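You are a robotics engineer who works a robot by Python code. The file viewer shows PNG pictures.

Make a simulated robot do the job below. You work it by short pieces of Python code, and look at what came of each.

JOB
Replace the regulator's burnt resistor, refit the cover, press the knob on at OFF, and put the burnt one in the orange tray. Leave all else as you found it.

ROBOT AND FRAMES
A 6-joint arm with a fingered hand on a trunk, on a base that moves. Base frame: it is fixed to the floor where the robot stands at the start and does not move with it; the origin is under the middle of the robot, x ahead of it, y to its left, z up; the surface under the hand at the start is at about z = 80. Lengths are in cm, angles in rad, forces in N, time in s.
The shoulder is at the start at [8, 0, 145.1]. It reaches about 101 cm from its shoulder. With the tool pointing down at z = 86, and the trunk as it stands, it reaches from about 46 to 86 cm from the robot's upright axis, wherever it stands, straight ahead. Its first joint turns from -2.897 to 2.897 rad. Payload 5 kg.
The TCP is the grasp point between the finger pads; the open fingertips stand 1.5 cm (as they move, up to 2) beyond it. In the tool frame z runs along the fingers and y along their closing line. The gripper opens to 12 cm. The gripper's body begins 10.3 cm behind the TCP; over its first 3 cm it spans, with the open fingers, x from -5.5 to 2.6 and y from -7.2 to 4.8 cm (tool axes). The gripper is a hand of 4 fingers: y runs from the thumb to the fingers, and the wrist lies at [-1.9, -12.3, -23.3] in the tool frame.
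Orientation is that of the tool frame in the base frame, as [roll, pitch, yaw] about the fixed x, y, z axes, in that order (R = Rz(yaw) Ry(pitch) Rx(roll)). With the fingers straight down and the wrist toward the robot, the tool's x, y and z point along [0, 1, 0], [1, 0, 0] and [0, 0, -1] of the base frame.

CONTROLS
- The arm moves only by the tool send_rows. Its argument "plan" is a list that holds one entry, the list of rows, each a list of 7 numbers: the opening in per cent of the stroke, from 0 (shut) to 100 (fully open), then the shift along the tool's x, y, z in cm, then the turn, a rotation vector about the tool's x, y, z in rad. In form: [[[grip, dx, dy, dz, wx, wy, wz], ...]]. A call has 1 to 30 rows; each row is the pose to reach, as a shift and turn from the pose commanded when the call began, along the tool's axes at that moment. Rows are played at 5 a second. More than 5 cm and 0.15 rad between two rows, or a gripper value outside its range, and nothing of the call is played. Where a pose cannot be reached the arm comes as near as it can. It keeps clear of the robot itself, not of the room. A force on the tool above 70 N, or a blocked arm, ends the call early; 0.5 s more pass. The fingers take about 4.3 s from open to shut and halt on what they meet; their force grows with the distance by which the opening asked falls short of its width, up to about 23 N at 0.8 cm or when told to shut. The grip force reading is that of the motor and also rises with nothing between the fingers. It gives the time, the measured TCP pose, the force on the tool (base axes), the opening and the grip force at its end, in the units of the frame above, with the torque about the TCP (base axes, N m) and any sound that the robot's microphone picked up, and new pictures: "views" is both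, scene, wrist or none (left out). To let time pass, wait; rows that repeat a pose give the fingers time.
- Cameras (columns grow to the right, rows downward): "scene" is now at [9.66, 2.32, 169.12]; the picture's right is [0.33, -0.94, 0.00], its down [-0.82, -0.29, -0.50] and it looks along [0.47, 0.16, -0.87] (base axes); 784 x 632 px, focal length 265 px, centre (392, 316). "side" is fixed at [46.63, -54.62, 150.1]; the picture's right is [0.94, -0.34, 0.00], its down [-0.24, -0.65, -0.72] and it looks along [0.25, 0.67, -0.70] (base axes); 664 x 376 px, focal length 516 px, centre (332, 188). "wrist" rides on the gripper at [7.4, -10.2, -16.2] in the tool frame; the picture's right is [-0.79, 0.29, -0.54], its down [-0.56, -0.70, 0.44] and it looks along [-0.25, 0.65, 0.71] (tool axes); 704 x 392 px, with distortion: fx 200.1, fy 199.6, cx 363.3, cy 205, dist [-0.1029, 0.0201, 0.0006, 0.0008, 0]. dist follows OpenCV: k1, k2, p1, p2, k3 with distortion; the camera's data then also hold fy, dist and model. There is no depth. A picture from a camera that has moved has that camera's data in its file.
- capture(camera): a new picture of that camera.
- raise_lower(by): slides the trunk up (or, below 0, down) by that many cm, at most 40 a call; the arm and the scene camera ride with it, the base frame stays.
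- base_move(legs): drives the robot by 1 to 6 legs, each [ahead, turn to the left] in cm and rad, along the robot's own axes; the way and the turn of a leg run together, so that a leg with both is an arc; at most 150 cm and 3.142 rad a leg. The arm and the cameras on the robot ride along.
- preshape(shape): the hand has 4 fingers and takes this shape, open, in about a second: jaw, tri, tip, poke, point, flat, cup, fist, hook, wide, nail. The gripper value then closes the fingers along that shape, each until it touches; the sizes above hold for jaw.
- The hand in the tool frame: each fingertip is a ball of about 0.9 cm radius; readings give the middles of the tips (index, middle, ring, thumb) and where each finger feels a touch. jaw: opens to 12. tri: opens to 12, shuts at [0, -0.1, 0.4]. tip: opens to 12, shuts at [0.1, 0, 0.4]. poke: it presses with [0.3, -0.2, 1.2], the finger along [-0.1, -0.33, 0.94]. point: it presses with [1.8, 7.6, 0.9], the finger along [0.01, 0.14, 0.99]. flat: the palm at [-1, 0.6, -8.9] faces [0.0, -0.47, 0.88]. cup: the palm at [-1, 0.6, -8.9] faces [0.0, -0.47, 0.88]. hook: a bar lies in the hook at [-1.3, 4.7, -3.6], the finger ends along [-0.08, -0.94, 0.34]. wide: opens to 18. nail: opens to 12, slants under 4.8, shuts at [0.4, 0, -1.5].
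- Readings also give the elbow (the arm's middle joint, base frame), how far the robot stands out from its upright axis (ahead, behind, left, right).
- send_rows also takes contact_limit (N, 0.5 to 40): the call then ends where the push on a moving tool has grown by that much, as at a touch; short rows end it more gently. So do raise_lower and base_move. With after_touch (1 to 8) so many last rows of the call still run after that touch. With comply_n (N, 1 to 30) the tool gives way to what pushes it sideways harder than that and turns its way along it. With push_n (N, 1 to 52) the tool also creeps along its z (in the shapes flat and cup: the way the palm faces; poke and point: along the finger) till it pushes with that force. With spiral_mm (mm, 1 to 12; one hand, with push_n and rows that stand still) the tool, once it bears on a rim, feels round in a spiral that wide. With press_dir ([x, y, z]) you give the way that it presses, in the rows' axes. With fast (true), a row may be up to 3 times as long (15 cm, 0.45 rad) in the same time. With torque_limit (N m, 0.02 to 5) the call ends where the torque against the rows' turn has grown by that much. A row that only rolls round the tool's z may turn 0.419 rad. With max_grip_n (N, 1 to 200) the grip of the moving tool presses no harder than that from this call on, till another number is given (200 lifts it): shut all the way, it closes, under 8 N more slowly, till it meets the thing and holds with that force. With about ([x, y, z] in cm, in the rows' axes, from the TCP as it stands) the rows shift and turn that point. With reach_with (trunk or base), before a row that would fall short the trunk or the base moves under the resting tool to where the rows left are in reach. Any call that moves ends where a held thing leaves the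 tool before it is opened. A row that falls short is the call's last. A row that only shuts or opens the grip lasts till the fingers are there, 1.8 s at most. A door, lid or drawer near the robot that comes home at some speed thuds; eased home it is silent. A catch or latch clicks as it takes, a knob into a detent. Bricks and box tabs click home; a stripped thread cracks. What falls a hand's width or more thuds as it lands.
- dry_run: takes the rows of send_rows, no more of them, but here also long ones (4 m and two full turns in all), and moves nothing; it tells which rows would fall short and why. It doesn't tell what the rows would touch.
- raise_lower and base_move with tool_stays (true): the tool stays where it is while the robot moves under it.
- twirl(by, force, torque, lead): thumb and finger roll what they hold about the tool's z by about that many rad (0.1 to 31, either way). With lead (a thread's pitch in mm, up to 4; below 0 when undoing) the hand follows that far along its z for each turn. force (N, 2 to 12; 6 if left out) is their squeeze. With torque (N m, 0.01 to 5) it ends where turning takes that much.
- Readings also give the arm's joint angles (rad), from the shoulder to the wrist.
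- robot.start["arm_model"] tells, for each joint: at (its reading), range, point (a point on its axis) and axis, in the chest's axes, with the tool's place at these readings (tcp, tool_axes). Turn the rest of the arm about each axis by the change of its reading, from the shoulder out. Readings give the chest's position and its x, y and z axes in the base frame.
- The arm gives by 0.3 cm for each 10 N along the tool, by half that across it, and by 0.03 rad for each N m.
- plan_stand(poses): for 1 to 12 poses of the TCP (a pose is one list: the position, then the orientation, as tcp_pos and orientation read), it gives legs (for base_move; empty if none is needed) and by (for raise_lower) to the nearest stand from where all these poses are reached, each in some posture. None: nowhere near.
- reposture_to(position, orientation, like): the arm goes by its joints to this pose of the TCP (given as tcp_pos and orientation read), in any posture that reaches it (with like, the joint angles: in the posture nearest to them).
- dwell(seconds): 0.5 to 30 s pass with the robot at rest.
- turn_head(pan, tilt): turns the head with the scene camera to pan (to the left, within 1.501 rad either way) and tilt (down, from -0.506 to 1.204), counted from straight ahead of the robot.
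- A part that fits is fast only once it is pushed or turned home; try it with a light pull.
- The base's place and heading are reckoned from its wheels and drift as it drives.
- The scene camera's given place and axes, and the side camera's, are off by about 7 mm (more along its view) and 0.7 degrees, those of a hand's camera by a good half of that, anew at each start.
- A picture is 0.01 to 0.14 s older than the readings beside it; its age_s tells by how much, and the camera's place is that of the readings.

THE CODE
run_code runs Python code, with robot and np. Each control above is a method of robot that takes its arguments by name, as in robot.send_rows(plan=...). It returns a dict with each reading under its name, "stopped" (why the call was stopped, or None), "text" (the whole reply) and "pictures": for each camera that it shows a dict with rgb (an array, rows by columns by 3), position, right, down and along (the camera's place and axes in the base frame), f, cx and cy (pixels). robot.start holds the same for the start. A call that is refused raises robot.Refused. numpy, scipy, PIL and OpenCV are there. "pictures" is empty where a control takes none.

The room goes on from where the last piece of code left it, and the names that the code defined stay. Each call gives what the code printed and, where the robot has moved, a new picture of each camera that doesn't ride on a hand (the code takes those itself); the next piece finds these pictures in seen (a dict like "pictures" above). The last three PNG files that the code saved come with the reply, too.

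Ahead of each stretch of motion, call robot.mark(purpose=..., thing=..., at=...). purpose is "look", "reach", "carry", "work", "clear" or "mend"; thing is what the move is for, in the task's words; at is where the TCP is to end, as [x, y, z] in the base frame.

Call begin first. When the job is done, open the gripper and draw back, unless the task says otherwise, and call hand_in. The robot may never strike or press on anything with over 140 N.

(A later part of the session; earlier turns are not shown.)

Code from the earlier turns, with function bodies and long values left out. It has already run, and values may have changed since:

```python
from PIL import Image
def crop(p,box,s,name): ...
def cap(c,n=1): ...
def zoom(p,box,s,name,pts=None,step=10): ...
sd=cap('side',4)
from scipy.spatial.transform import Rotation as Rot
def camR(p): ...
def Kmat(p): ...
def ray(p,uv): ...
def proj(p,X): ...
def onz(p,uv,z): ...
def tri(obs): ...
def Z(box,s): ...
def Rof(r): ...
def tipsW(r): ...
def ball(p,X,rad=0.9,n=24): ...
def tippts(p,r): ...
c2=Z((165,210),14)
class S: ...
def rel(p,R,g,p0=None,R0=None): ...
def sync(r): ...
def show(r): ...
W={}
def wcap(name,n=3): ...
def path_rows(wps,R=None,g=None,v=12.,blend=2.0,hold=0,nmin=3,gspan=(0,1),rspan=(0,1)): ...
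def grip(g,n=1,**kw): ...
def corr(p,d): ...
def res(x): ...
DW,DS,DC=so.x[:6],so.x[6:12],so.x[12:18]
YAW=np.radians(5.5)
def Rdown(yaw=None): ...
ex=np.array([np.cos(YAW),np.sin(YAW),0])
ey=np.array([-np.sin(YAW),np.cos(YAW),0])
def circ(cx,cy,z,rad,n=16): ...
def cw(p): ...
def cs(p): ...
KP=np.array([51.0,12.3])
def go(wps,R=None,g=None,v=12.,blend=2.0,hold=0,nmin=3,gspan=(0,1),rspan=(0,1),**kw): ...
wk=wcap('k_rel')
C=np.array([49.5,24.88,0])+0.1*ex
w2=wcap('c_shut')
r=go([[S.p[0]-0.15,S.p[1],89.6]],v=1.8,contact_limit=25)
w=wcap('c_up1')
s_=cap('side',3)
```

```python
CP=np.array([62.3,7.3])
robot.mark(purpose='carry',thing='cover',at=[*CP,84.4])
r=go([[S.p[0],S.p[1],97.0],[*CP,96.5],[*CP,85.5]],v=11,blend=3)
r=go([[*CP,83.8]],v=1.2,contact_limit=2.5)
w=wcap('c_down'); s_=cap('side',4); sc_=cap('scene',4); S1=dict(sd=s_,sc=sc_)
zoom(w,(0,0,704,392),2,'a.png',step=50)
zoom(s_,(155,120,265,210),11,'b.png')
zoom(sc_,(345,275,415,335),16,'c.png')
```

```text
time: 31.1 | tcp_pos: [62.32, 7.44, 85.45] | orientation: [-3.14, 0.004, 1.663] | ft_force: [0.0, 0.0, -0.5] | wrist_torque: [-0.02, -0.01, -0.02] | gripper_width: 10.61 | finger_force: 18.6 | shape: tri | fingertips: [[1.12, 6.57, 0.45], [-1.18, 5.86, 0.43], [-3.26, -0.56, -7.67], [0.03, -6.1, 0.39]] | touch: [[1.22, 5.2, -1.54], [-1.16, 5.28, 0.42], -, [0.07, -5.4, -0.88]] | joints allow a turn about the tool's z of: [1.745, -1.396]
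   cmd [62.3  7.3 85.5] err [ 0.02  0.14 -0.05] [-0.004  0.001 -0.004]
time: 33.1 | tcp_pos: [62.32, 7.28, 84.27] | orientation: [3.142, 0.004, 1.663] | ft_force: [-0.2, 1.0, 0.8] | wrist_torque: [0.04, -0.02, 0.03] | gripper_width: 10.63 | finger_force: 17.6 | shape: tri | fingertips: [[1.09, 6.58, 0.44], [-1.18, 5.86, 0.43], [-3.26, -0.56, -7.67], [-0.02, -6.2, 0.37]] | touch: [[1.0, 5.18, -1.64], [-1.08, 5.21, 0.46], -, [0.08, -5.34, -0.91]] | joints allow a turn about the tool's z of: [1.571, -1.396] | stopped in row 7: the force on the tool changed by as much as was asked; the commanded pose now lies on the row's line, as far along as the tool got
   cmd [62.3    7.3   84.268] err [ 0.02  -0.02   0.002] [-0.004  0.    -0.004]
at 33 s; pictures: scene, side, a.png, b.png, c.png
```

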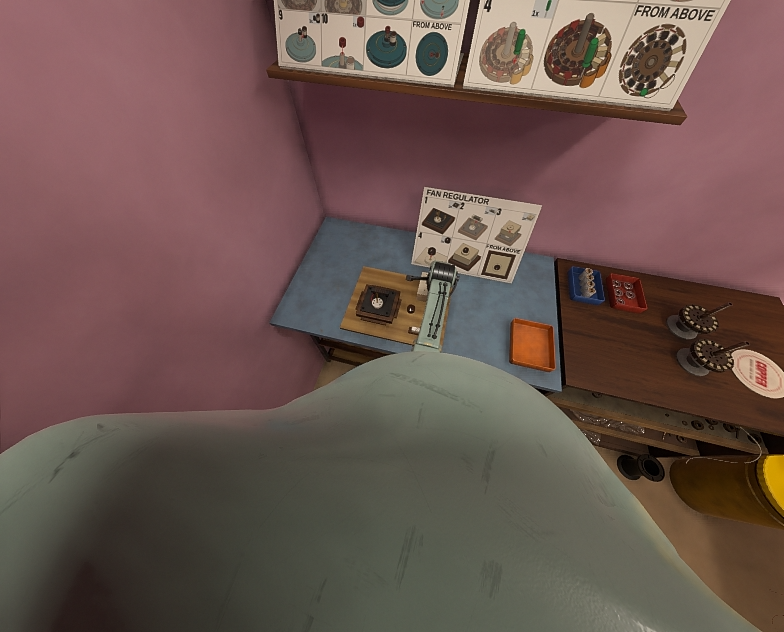

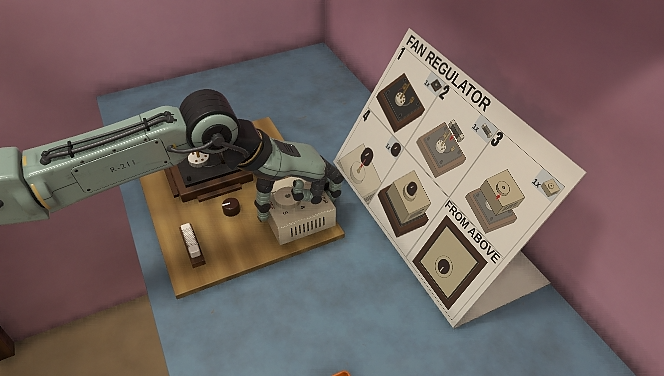

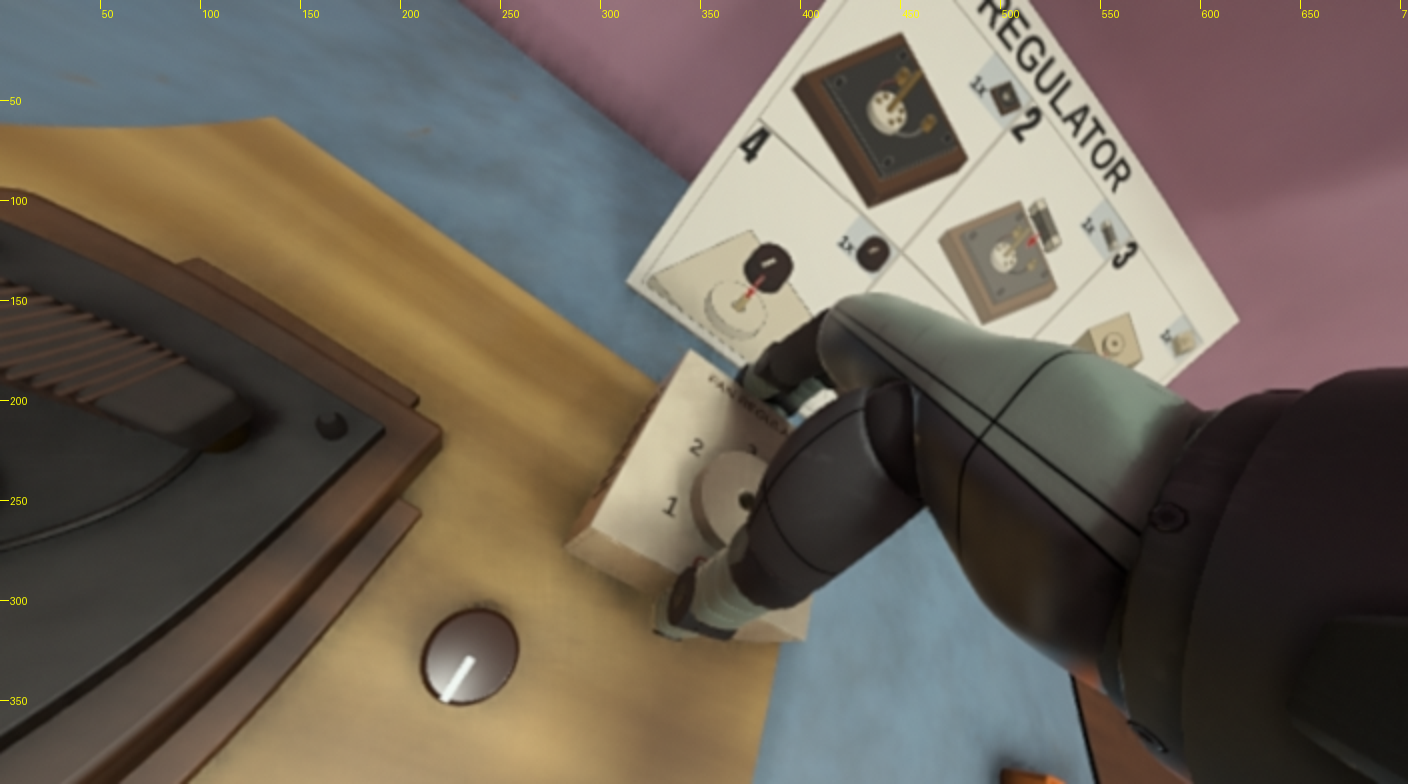

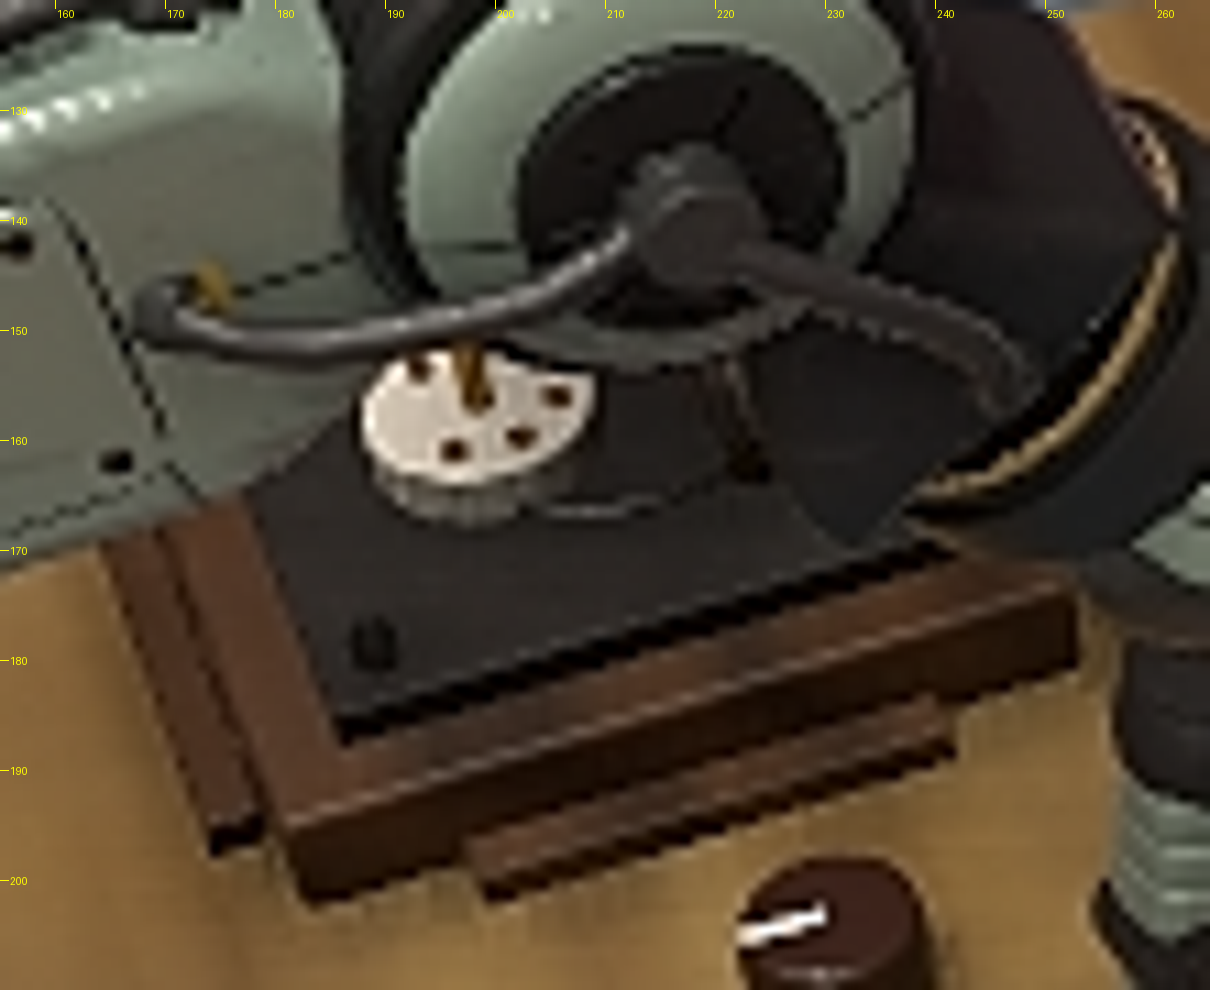

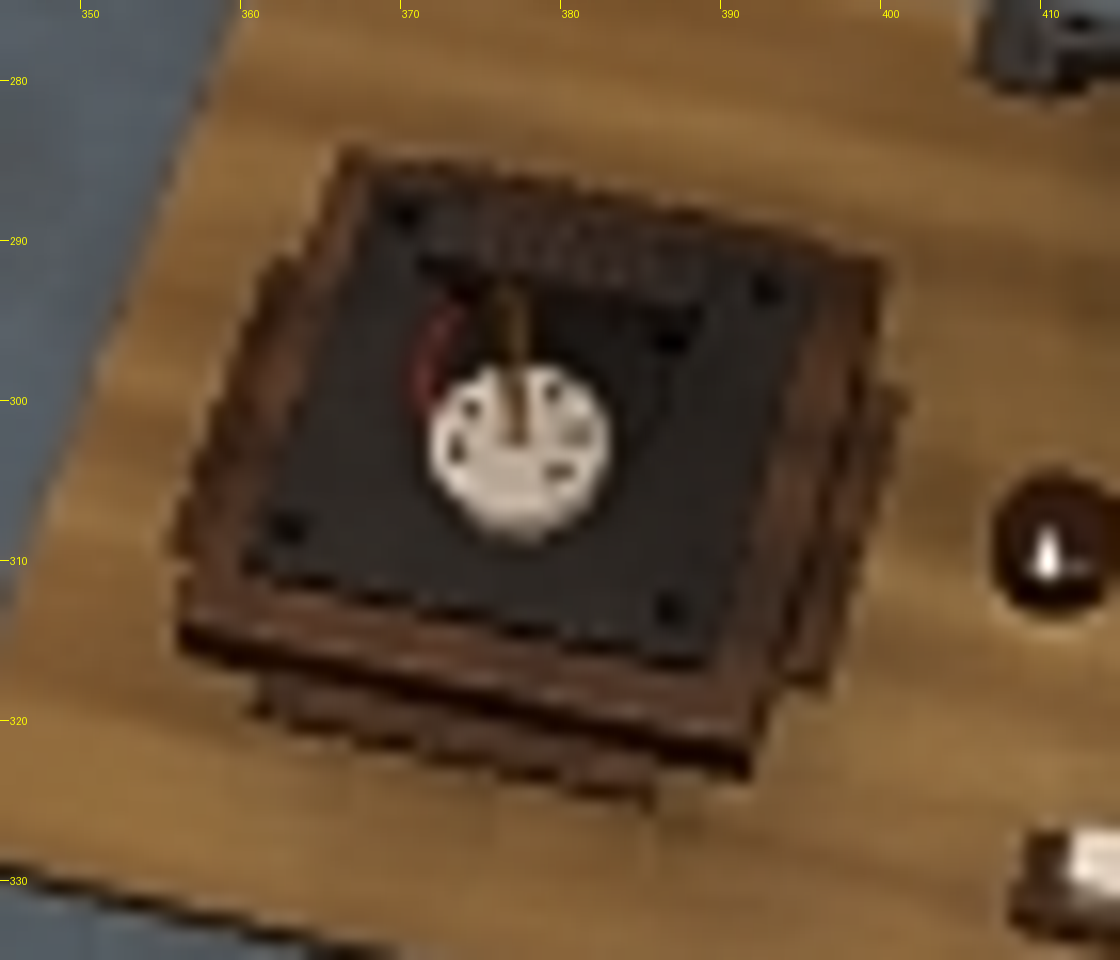

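```python
CD=dict(cmd=S.p.copy(),r=S.r)
rk=W['k_up']['r']; Rk=Rof(rk); pk=np.array(rk['tcp_pos']); q=Z((150,80),8)
def onplane(p,uv,P0,n):
    o,d=ray(p,uv); return o+d*((P0-o)@n)/(d@n)
for n,uv,x in [('thumb tip',q(212,318),0),('thumb dip',q(150,243),0),('thumb pip',q(50,85),0),('thumb pip',q(50,85),0.5),('mid tip',q(402,292),-1.2),('mid dip',q(480,243),-1.2),('mid pip',q(530,105),-1.2)]:
    X=onplane(cs(sd),uv,pk+Rk[:,0]*x,Rk[:,0]); print(n,Rk.T@(X-pk))
# spare
kd=Z((250,150),5); wkd=cw(W['k_down'])
SPc=[]
for n,a_,b_ in [('NL',kd(533,1033),c2(218,213)),('FL',kd(566,922),c2(337,178)),('FR',kd(858,1047),c2(480,570)),('NR',kd(846,1150),c2(356,606))]:
    X=tri([(wkd,a_),(cs(sd),b_)]); print(n,X); SPc.append(X[0])
print(np.mean(SPc,0))
# burnt
wcd=cw(W['c_down']); e=Z((345,275),16); scc=corr(S1['sc'],DC)
print('knob sc',onz(scc,e(1050,530),83.15), 'wr',onz(wcd,(235.5,329),83.15))
print('burnt NR',tri([(wcd,(88,220)),(scc,e(700,305))]))
for z in (86.5,87,87.5): print(z,onz(wcd,(88,220),z),onz(wcd,(120,196),z),onz(scc,e(700,305),z),onz(scc,e(418,255),z))
def Rtilt(deg,yaw=None): return Rdown(yaw)@Rot.from_rotvec([np.radians(deg),0,0]).as_matrix()
print(Rtilt(30)[:,2])
for t in (25,32):
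    for p in [[52.6,25.2,86.5],[52.6,25.2,95],[43.2,6.7,83.2],[43.2,6.7,92],[50.5,3.5,83]]:
        print(t,p,robot.dry_run(plan=[[rel(p,Rtilt(t),100)]])['text'].split('\n')[0])
print(S.r['joint angles'])
```

```text
thumb tip [ 0.    -2.407  0.82 ]
thumb dip [ 0.    -3.288 -1.489]
thumb pip [ 0.    -4.437 -5.884]
thumb pip [ 0.5   -4.4   -5.572]
mid tip [-1.2    1.611  0.587]
mid dip [-1.2    3.52  -0.154]
mid pip [-1.2    5.167 -3.333]
NL (array([42.175,  9.453, 83.875]), array([0.063, 0.063]))
FL (array([43.685,  9.547, 83.865]), array([0.009, 0.009]))
FR (array([44.311,  2.911, 83.739]), array([0.026, 0.026]))
NR (array([42.803,  2.817, 83.789]), array([0.038, 0.038]))
[43.243  6.182 83.817]
knob sc [51.039 12.537 83.15 ] wr [51.475 12.468 83.15 ]
burnt NR (array([52.027, 21.527, 86.738]), array([0.051, 0.051]))
86.5 [52.011 21.615 86.5  ] [53.562 21.954 86.5  ] [52.215 21.628 86.5  ] [51.377 28.339 86.5  ]
87 [51.995 21.32  87.   ] [53.489 21.646 87.   ] [51.9  21.51 87.  ] [51.067 28.18  87.   ]
87.5 [51.979 21.024 87.5  ] [53.417 21.338 87.5  ] [51.584 21.392 87.5  ] [50.757 28.021 87.5  ]
[-0.498 -0.048 -0.866]
25 [52.6, 25.2, 86.5] every row is in reach
25 [52.6, 25.2, 95] every row is in reach
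25 [43.2, 6.7, 83.2] every row is in reach
25 [43.2, 6.7, 92] every row is in reach
25 [50.5, 3.5, 83] every row is in reach
32 [52.6, 25.2, 86.5] every row is in reach
32 [52.6, 25.2, 95] every row is in reach
32 [43.2, 6.7, 83.2] every row is in reach
32 [43.2, 6.7, 92] every row is in reach
32 [50.5, 3.5, 83] every row is in reach
[-0.084, 0.335, 0.0, 1.337, 0.002, -1.026, -0.007]
at 33 s; pictures: scene, side
```

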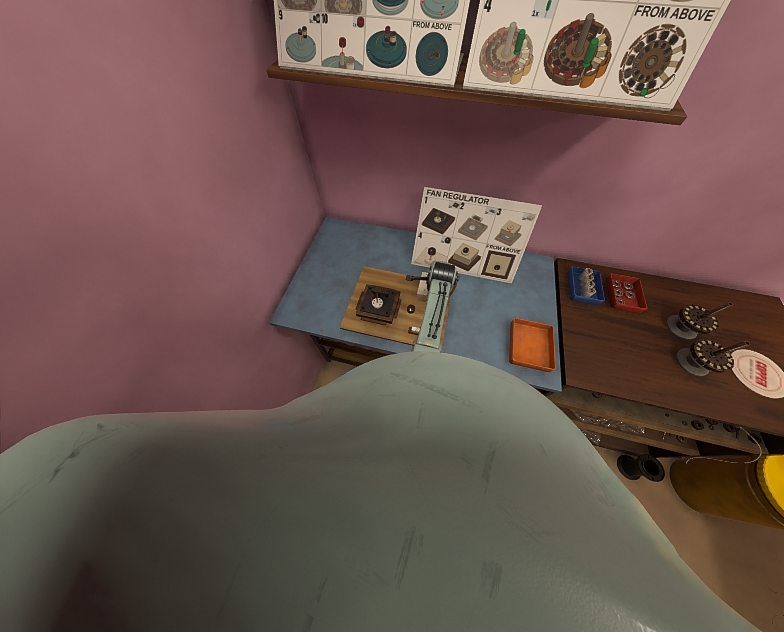

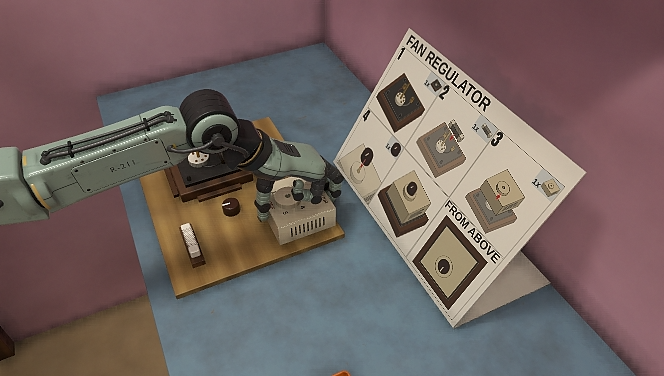

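```python
o1,d1=ray(cs(sd),q(50,85)); _,d2=ray(cs(sd),q(147,243)); n_=np.cross(d1,d2); n_/=np.linalg.norm(n_)
wu=cw(W['k_up']); u=Z((290,200),9)
for e1,e2 in [(u(600,495),u(560,717)),(u(660,497),u(640,748)),(u(725,490),u(725,775)),(u(790,470),u(850,838)),(u(830,300),u(1080,770))]:
    _,a1=ray(wu,e1); o2,a2=ray(wu,e2); d=(a1+a2); d/=np.linalg.norm(d); t=((o1-o2)@n_)/(d@n_); X=o2+d*t
    print(Rk.T@(X-pk),'radius',t*np.linalg.norm(a1-a2)/2)
zoom(W['c_down'],(390,10,570,170),7,'a.png')
zoom(W['c_down'],(0,110,230,290),6,'b.png')
im=np.array(Image.open('b.png')).astype(float); Image.fromarray((255*(im/255)**0.55).astype(np.uint8)).save('b.png')
zoom(W['k_down'],(315,310,435,392),11,'c.png')
im=np.array(Image.open('c.png')).astype(float); Image.fromarray((255*(im/255)**0.6).astype(np.uint8)).save('c.png')
```

```text
[ 0.906 -3.568 -2.092] radius 0.9830007555812791
[ 0.579 -3.732 -2.857] radius 1.057136986852652
[ 0.428 -3.978 -3.897] radius 1.1281860951213927
[ 0.083 -4.175 -4.803] radius 1.4003196129742024
[ 2.088 -5.36  -8.92 ] radius 1.3879403687778609
at 33 s; pictures: a.png, b.png, c.png
```

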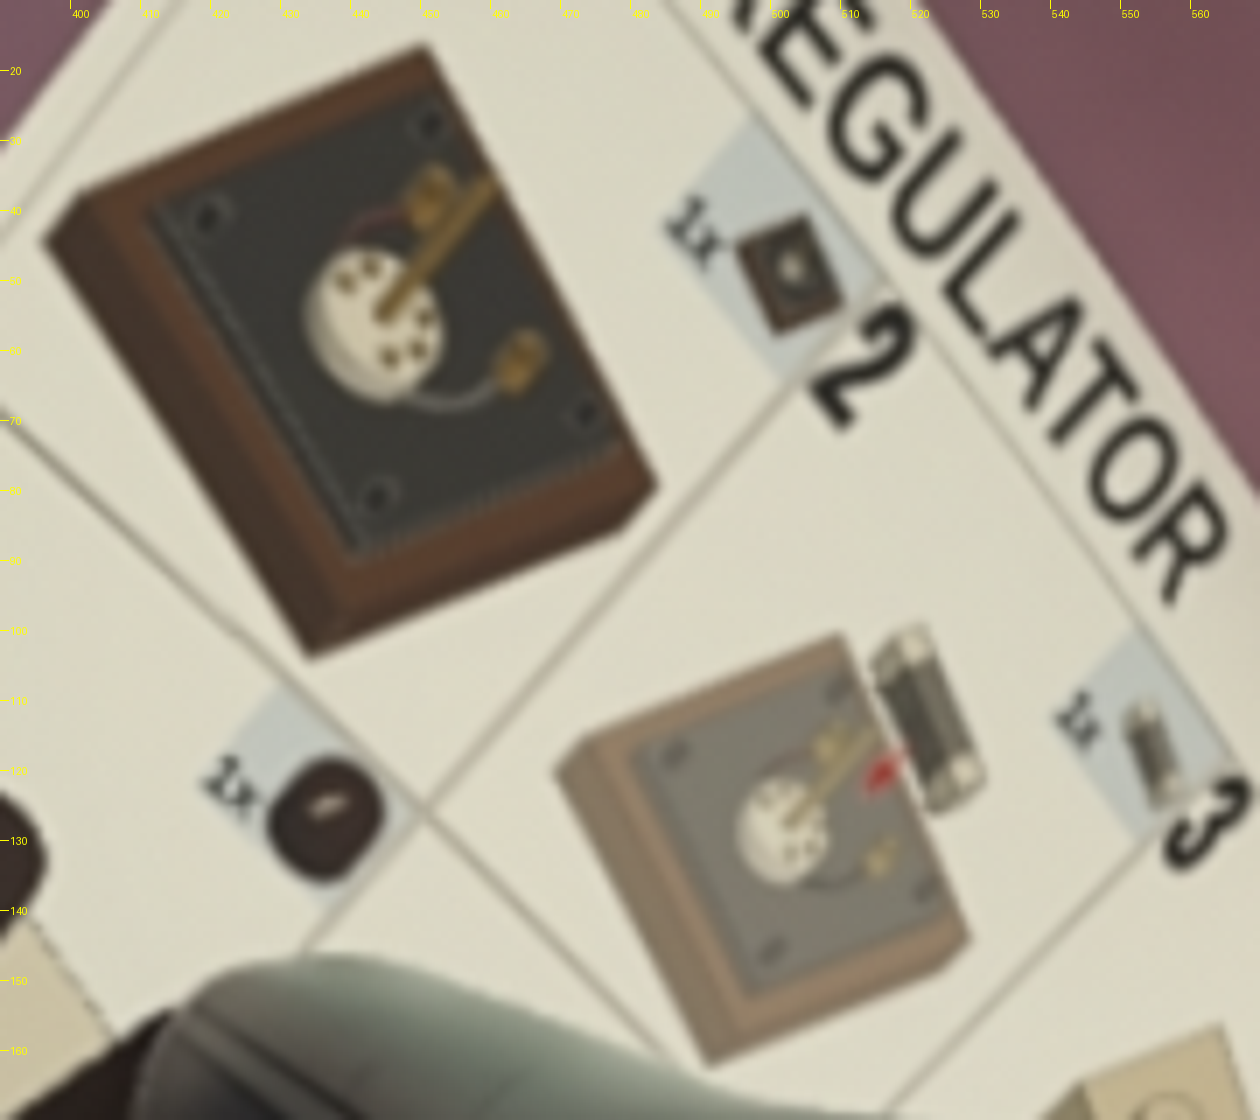

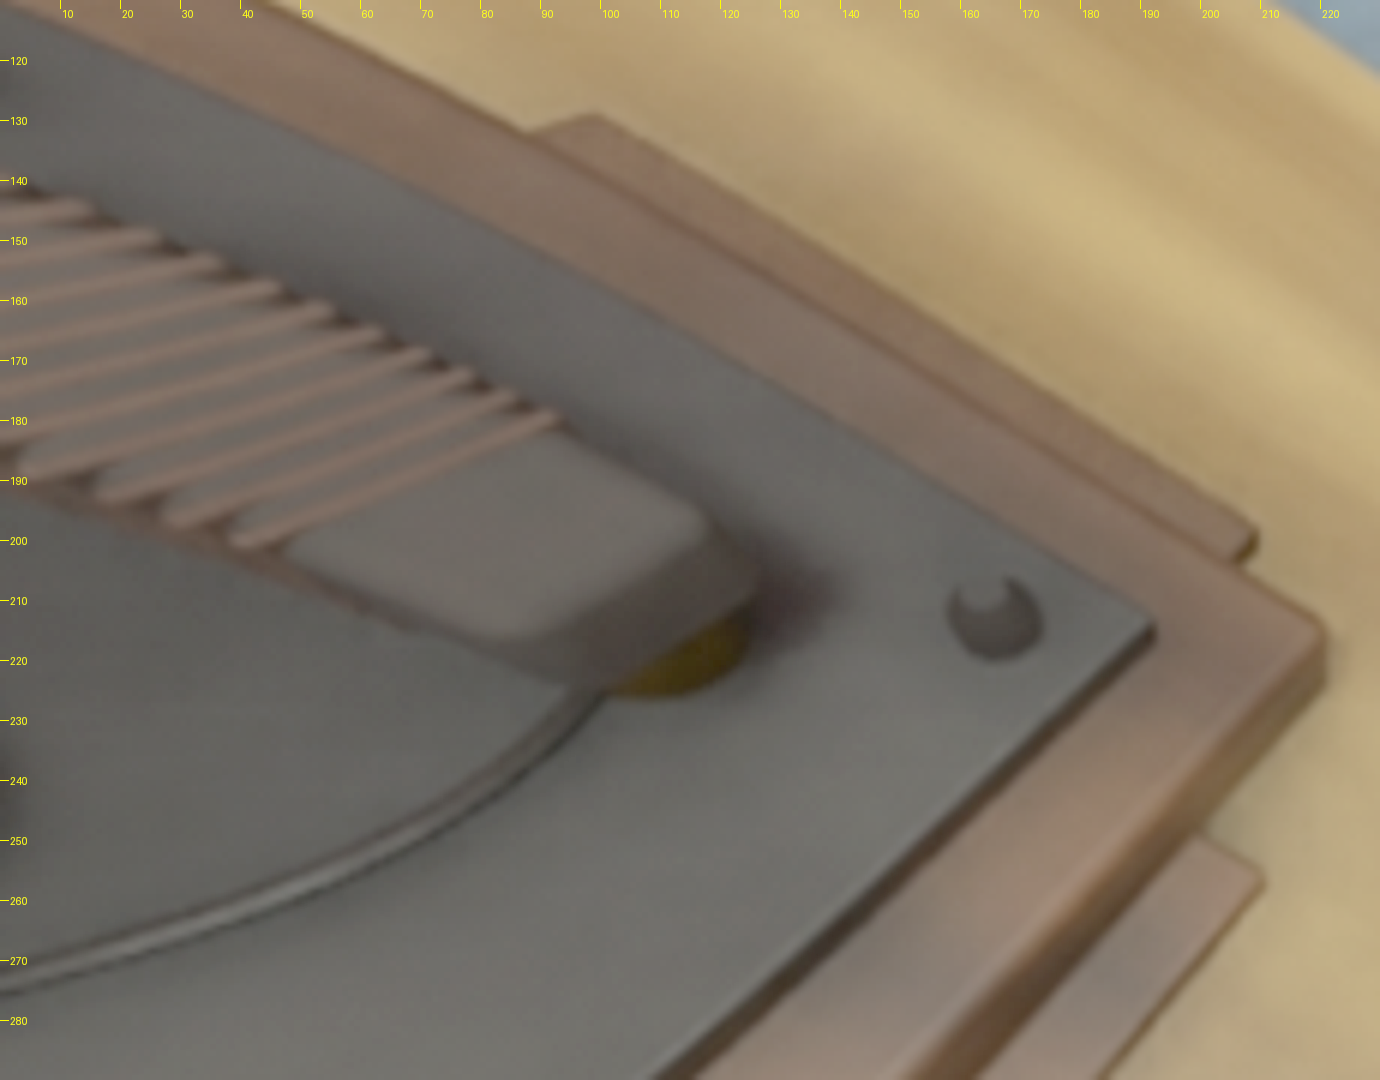

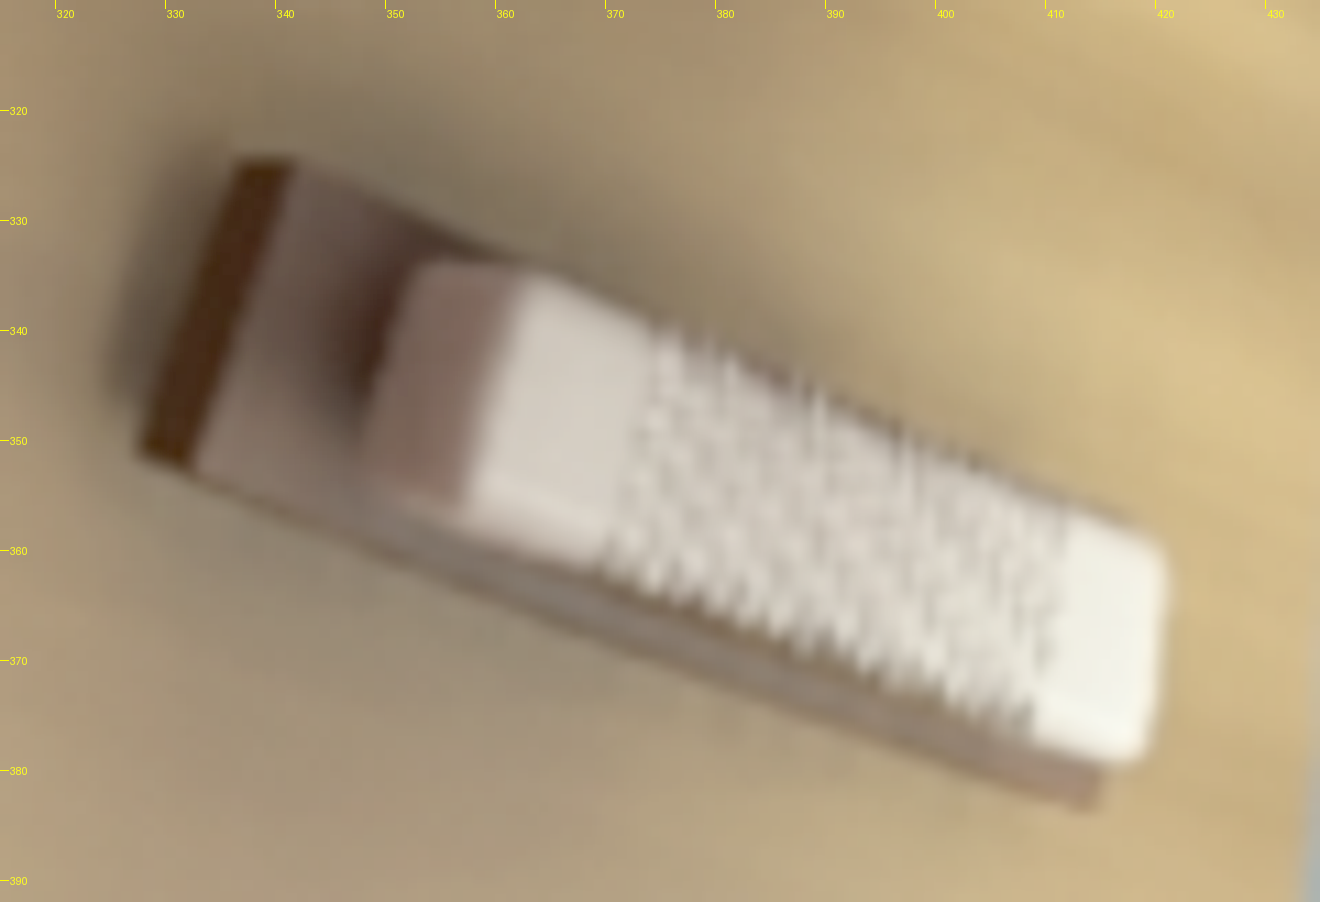

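```python
def Rroll(deg=8,yaw=None): return Rdown(yaw)@Rot.from_rotvec([0,-np.radians(deg),0]).as_matrix()
print(Rroll()[:,2])
print('disc top',onplane(cs(sd),(198.3,157.3),np.array([48.0,24.75,0]),ey),'shaft top',onplane(cs(sd),q(340,412),np.array([48.0,24.75,0]),ey))
print('spare bottom',onplane(wkd,(352.5,334),SPc[1],ey),onplane(wkd,(362.5,334.3),SPc[1],ey),onplane(cs(sd),c2(378,672),SPc[3],ey))
B=np.array([52.5,25.17,86.8])
robot.mark(purpose='clear',thing='cover',at=[*CP,84.3])
r=grip(12)
wcr=wcap('c_rel')
T=B+0.7*ey
robot.mark(purpose='reach',thing='burnt resistor',at=[T[0],T[1],86.6])
r=go([[*CP,94],[T[0],T[1],94]],Rroll(),g=2.6,v=6,blend=4,gspan=(0.3,0.85),rspan=(0.22,1))
w=wcap('b_hover',4); s_=cap('side',4); S2=s_
def gam(n,g=0.55):
    im=np.array(Image.open(n)).astype(float); Image.fromarray((255*(im/255)**g).astype(np.uint8)).save(n)
zoom(w,(270,190,400,320),9,'a.png'); gam('a.png')
zoom(s_,(165,90,265,200),10,'b.png'); gam('b.png')
```

```text
[ 0.013 -0.139 -0.99 ]
disc top [48.074 24.757 85.065] shaft top [48.133 24.763 91.298]
spare bottom [43.641  9.543 82.254] [43.679  9.547 83.764] [42.862  2.822 82.546]
time: 34.8 | tcp_pos: [62.3, 7.28, 84.31] | orientation: [-3.141, 0.004, 1.661] | ft_force: [1.3, 0.2, 1.2] | mean force: [0.05, -0.33, 0.67] | wrist_torque: [0.04, -0.01, -0.04] | gripper_width: 12.0 | finger_force: 0.0 | shape: tri | fingertips: [[1.26, 6.73, 0.37], [-1.11, 6.94, 0.53], [-3.33, -0.82, -6.63], [0.0, -6.97, 0.23]] | touch: [[1.24, 5.18, -1.5], -, -, [0.15, -5.43, -1.52]] | joints allow a turn about the tool's z of: [1.571, -1.396]
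   tips [[68.89, 9.14, 83.93], [69.31, 6.8, 83.78], [61.78, 3.92, 90.95], [55.36, 6.65, 84.08]]
time: 40.2 | tcp_pos: [52.39, 26.03, 94.0] | orientation: [3.139, 0.134, 1.663] | ft_force: [-1.1, 0.2, 0.3] | wrist_torque: [-0.05, 0.0, -0.03] | gripper_width: 2.6 | finger_force: 0.1 | shape: tri | fingertips: [[1.13, 2.12, 0.53], [-1.13, 2.19, 0.43], [-3.3, -0.89, -6.47], [-0.03, -2.34, 0.23]] | joints allow a turn about the tool's z of: [1.571, -2.618]
   cmd [52.433 25.867 94.   ] err [-0.043  0.163  0.   ] [ 0.006 -0.002 -0.003]
at 40 s; pictures: scene, side, a.png, b.png
```

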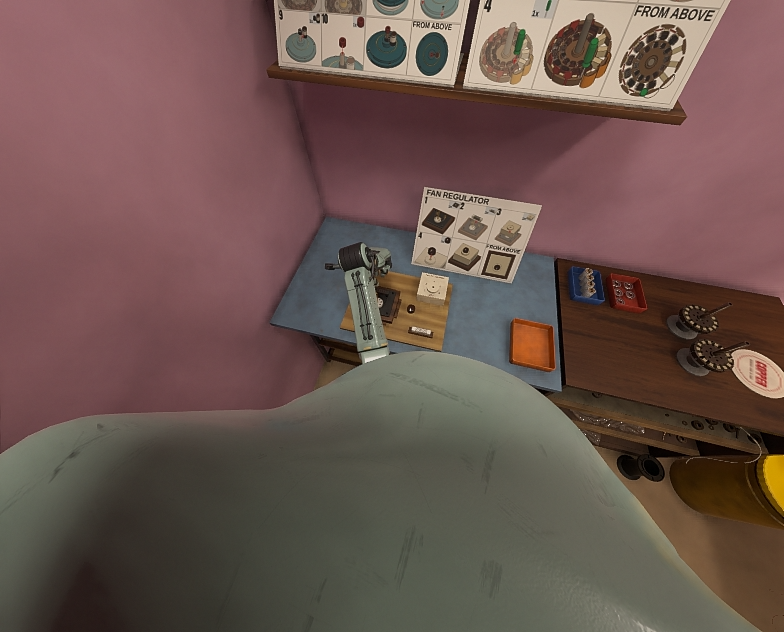

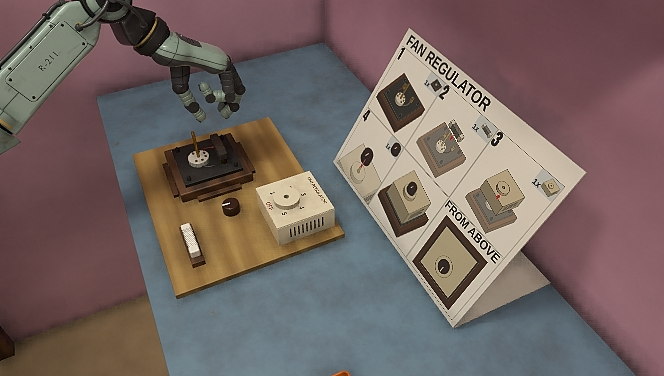

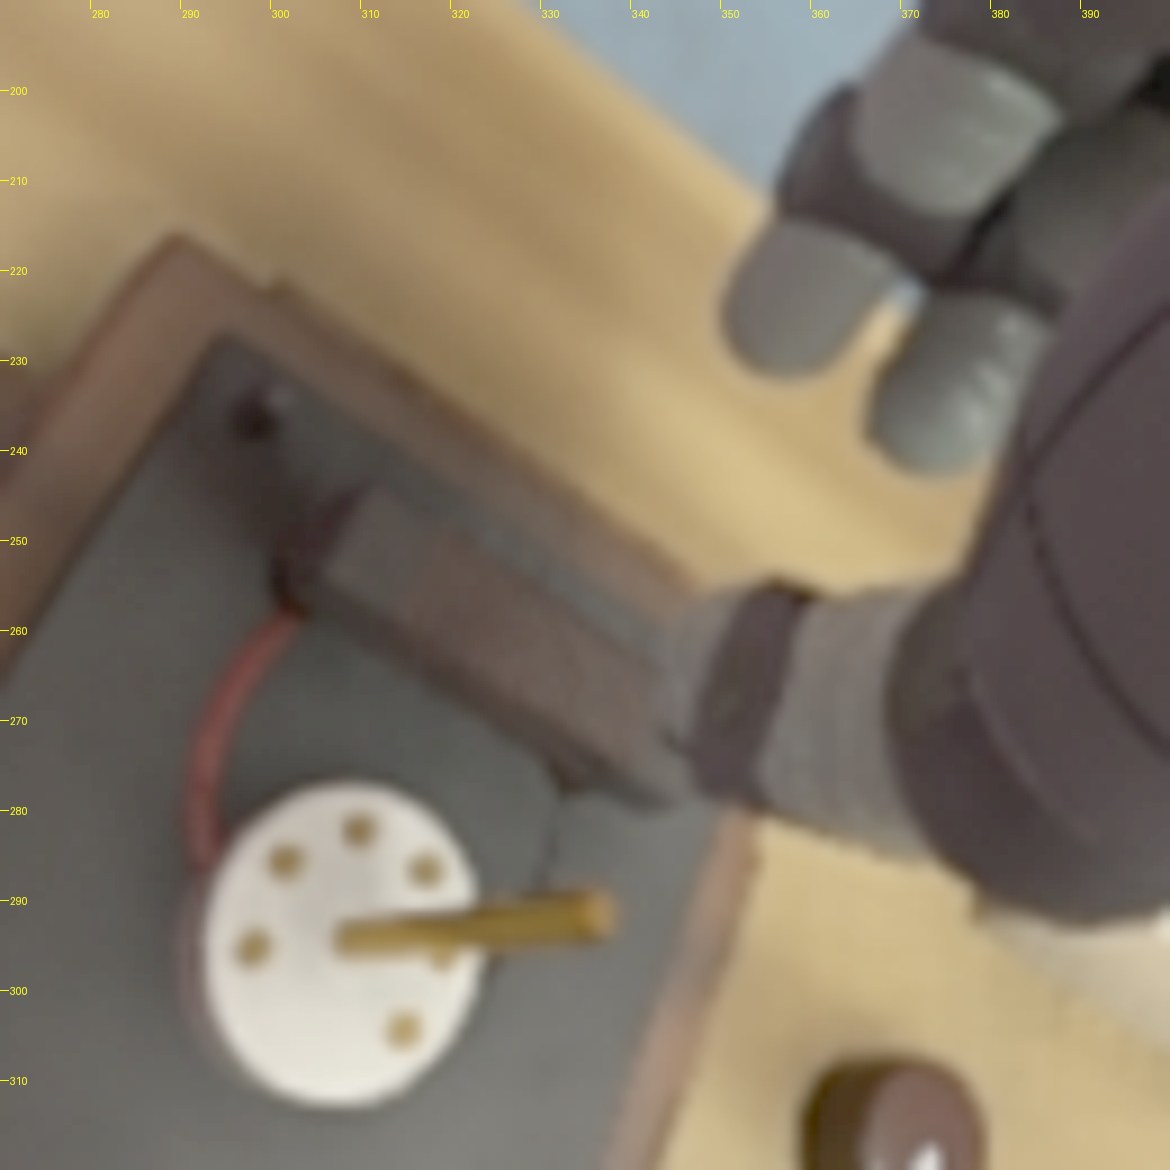

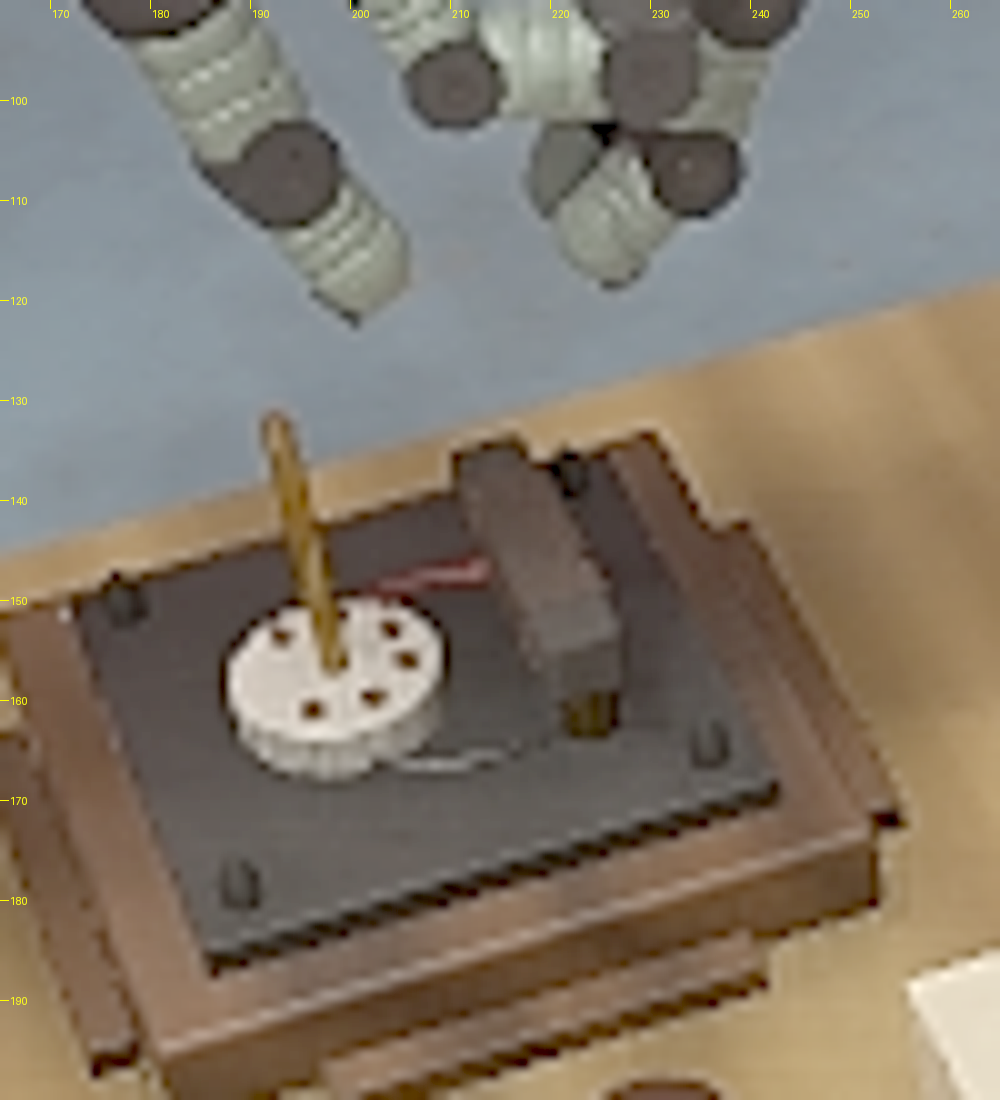

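```python
wbh=cw(W['b_hover']); s2=cs(S2); f=Z((270,190),9); g_=Z((165,90),10); cd=Z((0,110),6)
BC={}
for n,obs in dict(NL=[(wbh,f(318,580)),(s2,g_(451,455))],FL=[(wbh,f(375,482)),(s2,g_(520,434))],NR=[(wbh,f(668,800)),(s2,g_(543,657)),(wcd,cd(512,648))],FR=[(s2,g_(620,634)),(wcd,cd(718,518))],shaft=[(wbh,f(597,914)),(s2,g_(274,421))],shaftb=[(wbh,f(347,940)),(s2,g_(335,665))],post=[(s2,g_(707,735)),(wcd,cd(988,595))],plateFR=[(s2,g_(778,783)),(wcd,cd(1153,624))],stud=[(wbh,f(403,1030)),(s2,g_(313,709))],stud2=[(wbh,f(359,830)),(s2,g_(391,629))]).items():
    X=tri(obs); BC[n]=X[0]; print(n,X)
def boxpts(c,hx,hy,h,yaw=None,n=7,R=None):
    R=Rot.from_rotvec([0,0,YAW if yaw is None else yaw]).as_matrix() if R is None else R; out=[]
    cs_=[(-hx,-hy),(-hx,hy),(hx,hy),(hx,-hy)]
    for i in range(4):
        a0=np.array(cs_[i]);a1=np.array(cs_[(i+1)%4]); m=max(2,int(np.linalg.norm(a1-a0)/0.8))
        for t in np.linspace(0,1,m,endpoint=False): out.append(np.r_[a0+(a1-a0)*t,0])
        out.append(np.r_[a0,-h])
    return np.array(c)+np.array(out)@R.T
B=np.mean([BC[n] for n in ('NL','FL','NR','FR')],0); print(B)
M=boxpts(B,.75,3.35,1.4)
zoom(wbh,(290,230,360,300),14,'a.png',proj(wbh,M)); gam('a.png')
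zoom(s2,(200,125,240,170),22,'b.png',proj(s2,M)); gam('b.png')
```

```text
NL (array([51.263, 28.459, 86.715]), array([0.057, 0.057]))
FL (array([52.731, 28.578, 86.814]), array([0.024, 0.024]))
NR (array([51.97 , 22.076, 86.34 ]), array([0.1  , 0.193, 0.201]))
FR (array([53.361, 21.566, 87.094]), array([0.094, 0.094]))
shaft (array([48.162, 24.917, 91.085]), array([0.072, 0.072]))
shaftb (array([48.174, 24.949, 85.098]), array([0.026, 0.026]))
post (array([54.546, 20.706, 84.932]), array([0.101, 0.101]))
plateFR (array([55.539, 19.635, 84.27 ]), array([0.045, 0.045]))
stud (array([47.584, 23.667, 85.221]), array([0.051, 0.051]))
stud2 (array([49.399, 25.605, 85.144]), array([0.053, 0.053]))
[52.331 25.17  86.741]
at 40 s; pictures: a.png, b.png
```

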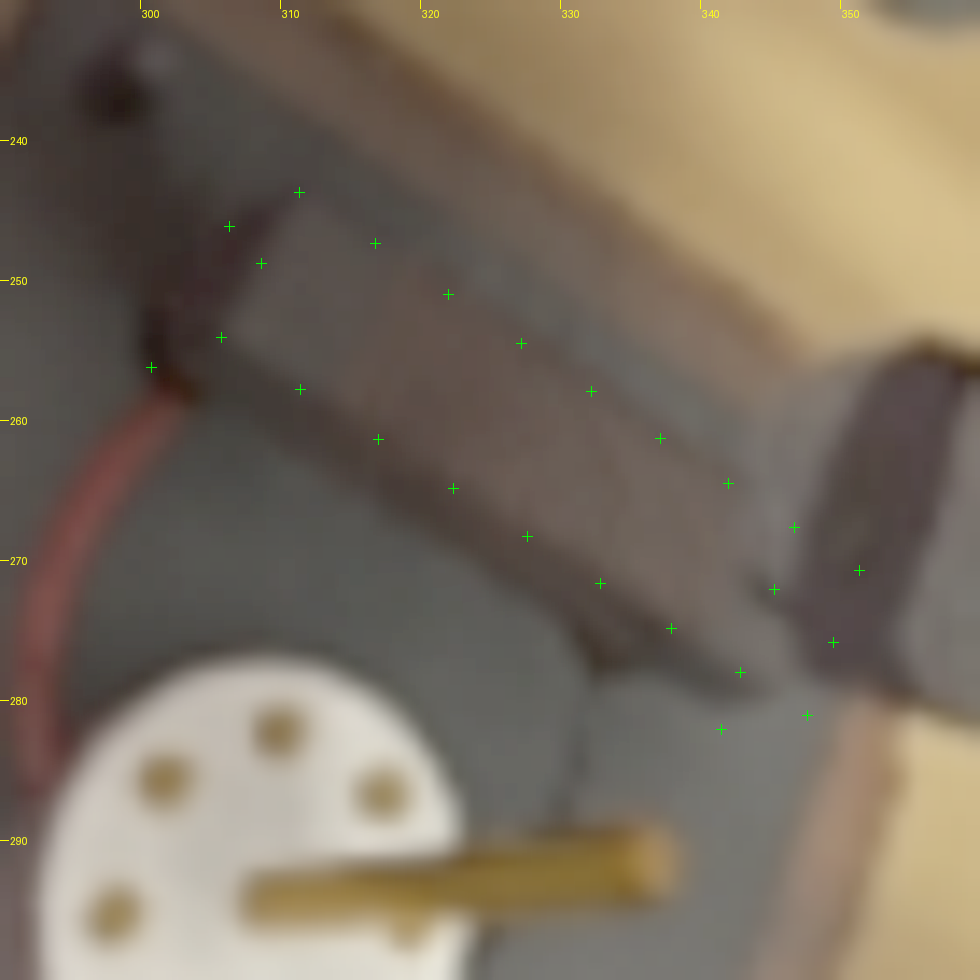

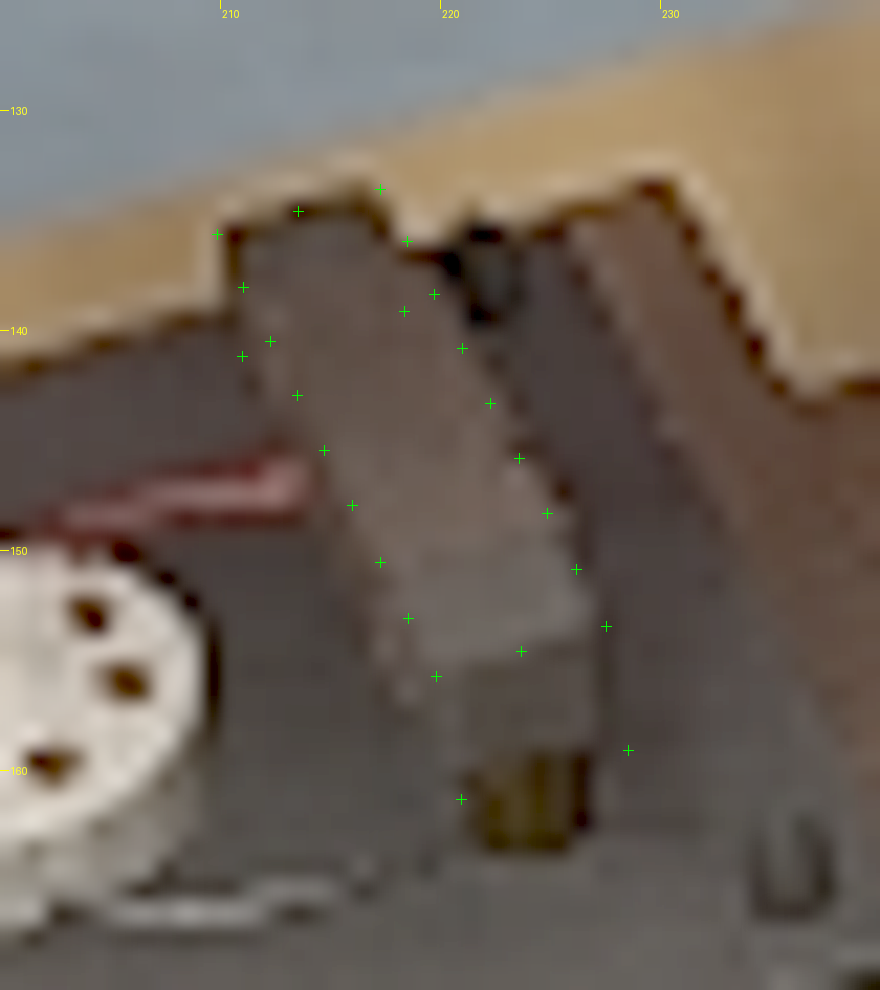

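```python
B=np.array([52.3,25.18,86.7]); T=B+0.8*ey+0.05*ex
r=go([[T[0]+0.08,T[1]-0.05,86.45]],g=2.3,v=3,contact_limit=3)
w=wcap('b_open'); s_=cap('side',3)
if not r['stopped']:
    r=grip(0,n=2,max_grip_n=20)
w2=wcap('b_shut',4); S3=cap('side',4)
zoom(w2,(295,190,405,300),10,'a.png'); gam('a.png')
zoom(S3,(165,90,265,200),10,'b.png'); gam('b.png')
```

```text
time: 44.1 | tcp_pos: [52.34, 25.96, 86.45] | orientation: [3.139, 0.134, 1.663] | ft_force: [1.0, 0.6, 1.4] | wrist_torque: [0.03, -0.01, -0.02] | gripper_width: 2.18 | finger_force: 0.0 | shape: tri | fingertips: [[1.13, 2.12, 0.53], [-1.11, 2.1, 0.47], [-3.3, -0.89, -6.47], [0.01, -2.13, 0.38]] | touch: [-, -, -, [0.0, -2.62, 1.31]] | joints allow a turn about the tool's z of: [1.571, -2.269]
   cmd [52.353 25.931 86.45 ] err [-0.013  0.029  0.   ] [ 0.006 -0.002 -0.003]
time: 45.8 | tcp_pos: [52.29, 25.95, 86.42] | orientation: [3.14, 0.136, 1.665] | ft_force: [0.0, -0.2, -0.2] | mean force: [0.14, 0.12, 0.22] | wrist_torque: [-0.03, -0.02, 0.06] | gripper_width: 1.0 | finger_force: 20.2 | shape: tri | fingertips: [[1.09, 1.17, 0.49], [-1.19, 1.19, 0.54], [-3.43, -0.7, -7.38], [-0.03, -1.68, 0.25]] | touch: [[1.06, 0.61, 0.41], [-1.07, 0.64, 0.56], -, [-0.01, -1.07, 0.37]] | joints allow a turn about the tool's z of: [1.571, -2.269]
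   tips [[53.36, 27.07, 85.79], [53.59, 24.82, 86.05], [51.81, 23.5, 94.2], [50.62, 25.73, 86.17]]
at 46 s; pictures: scene, side, a.png, b.png
```

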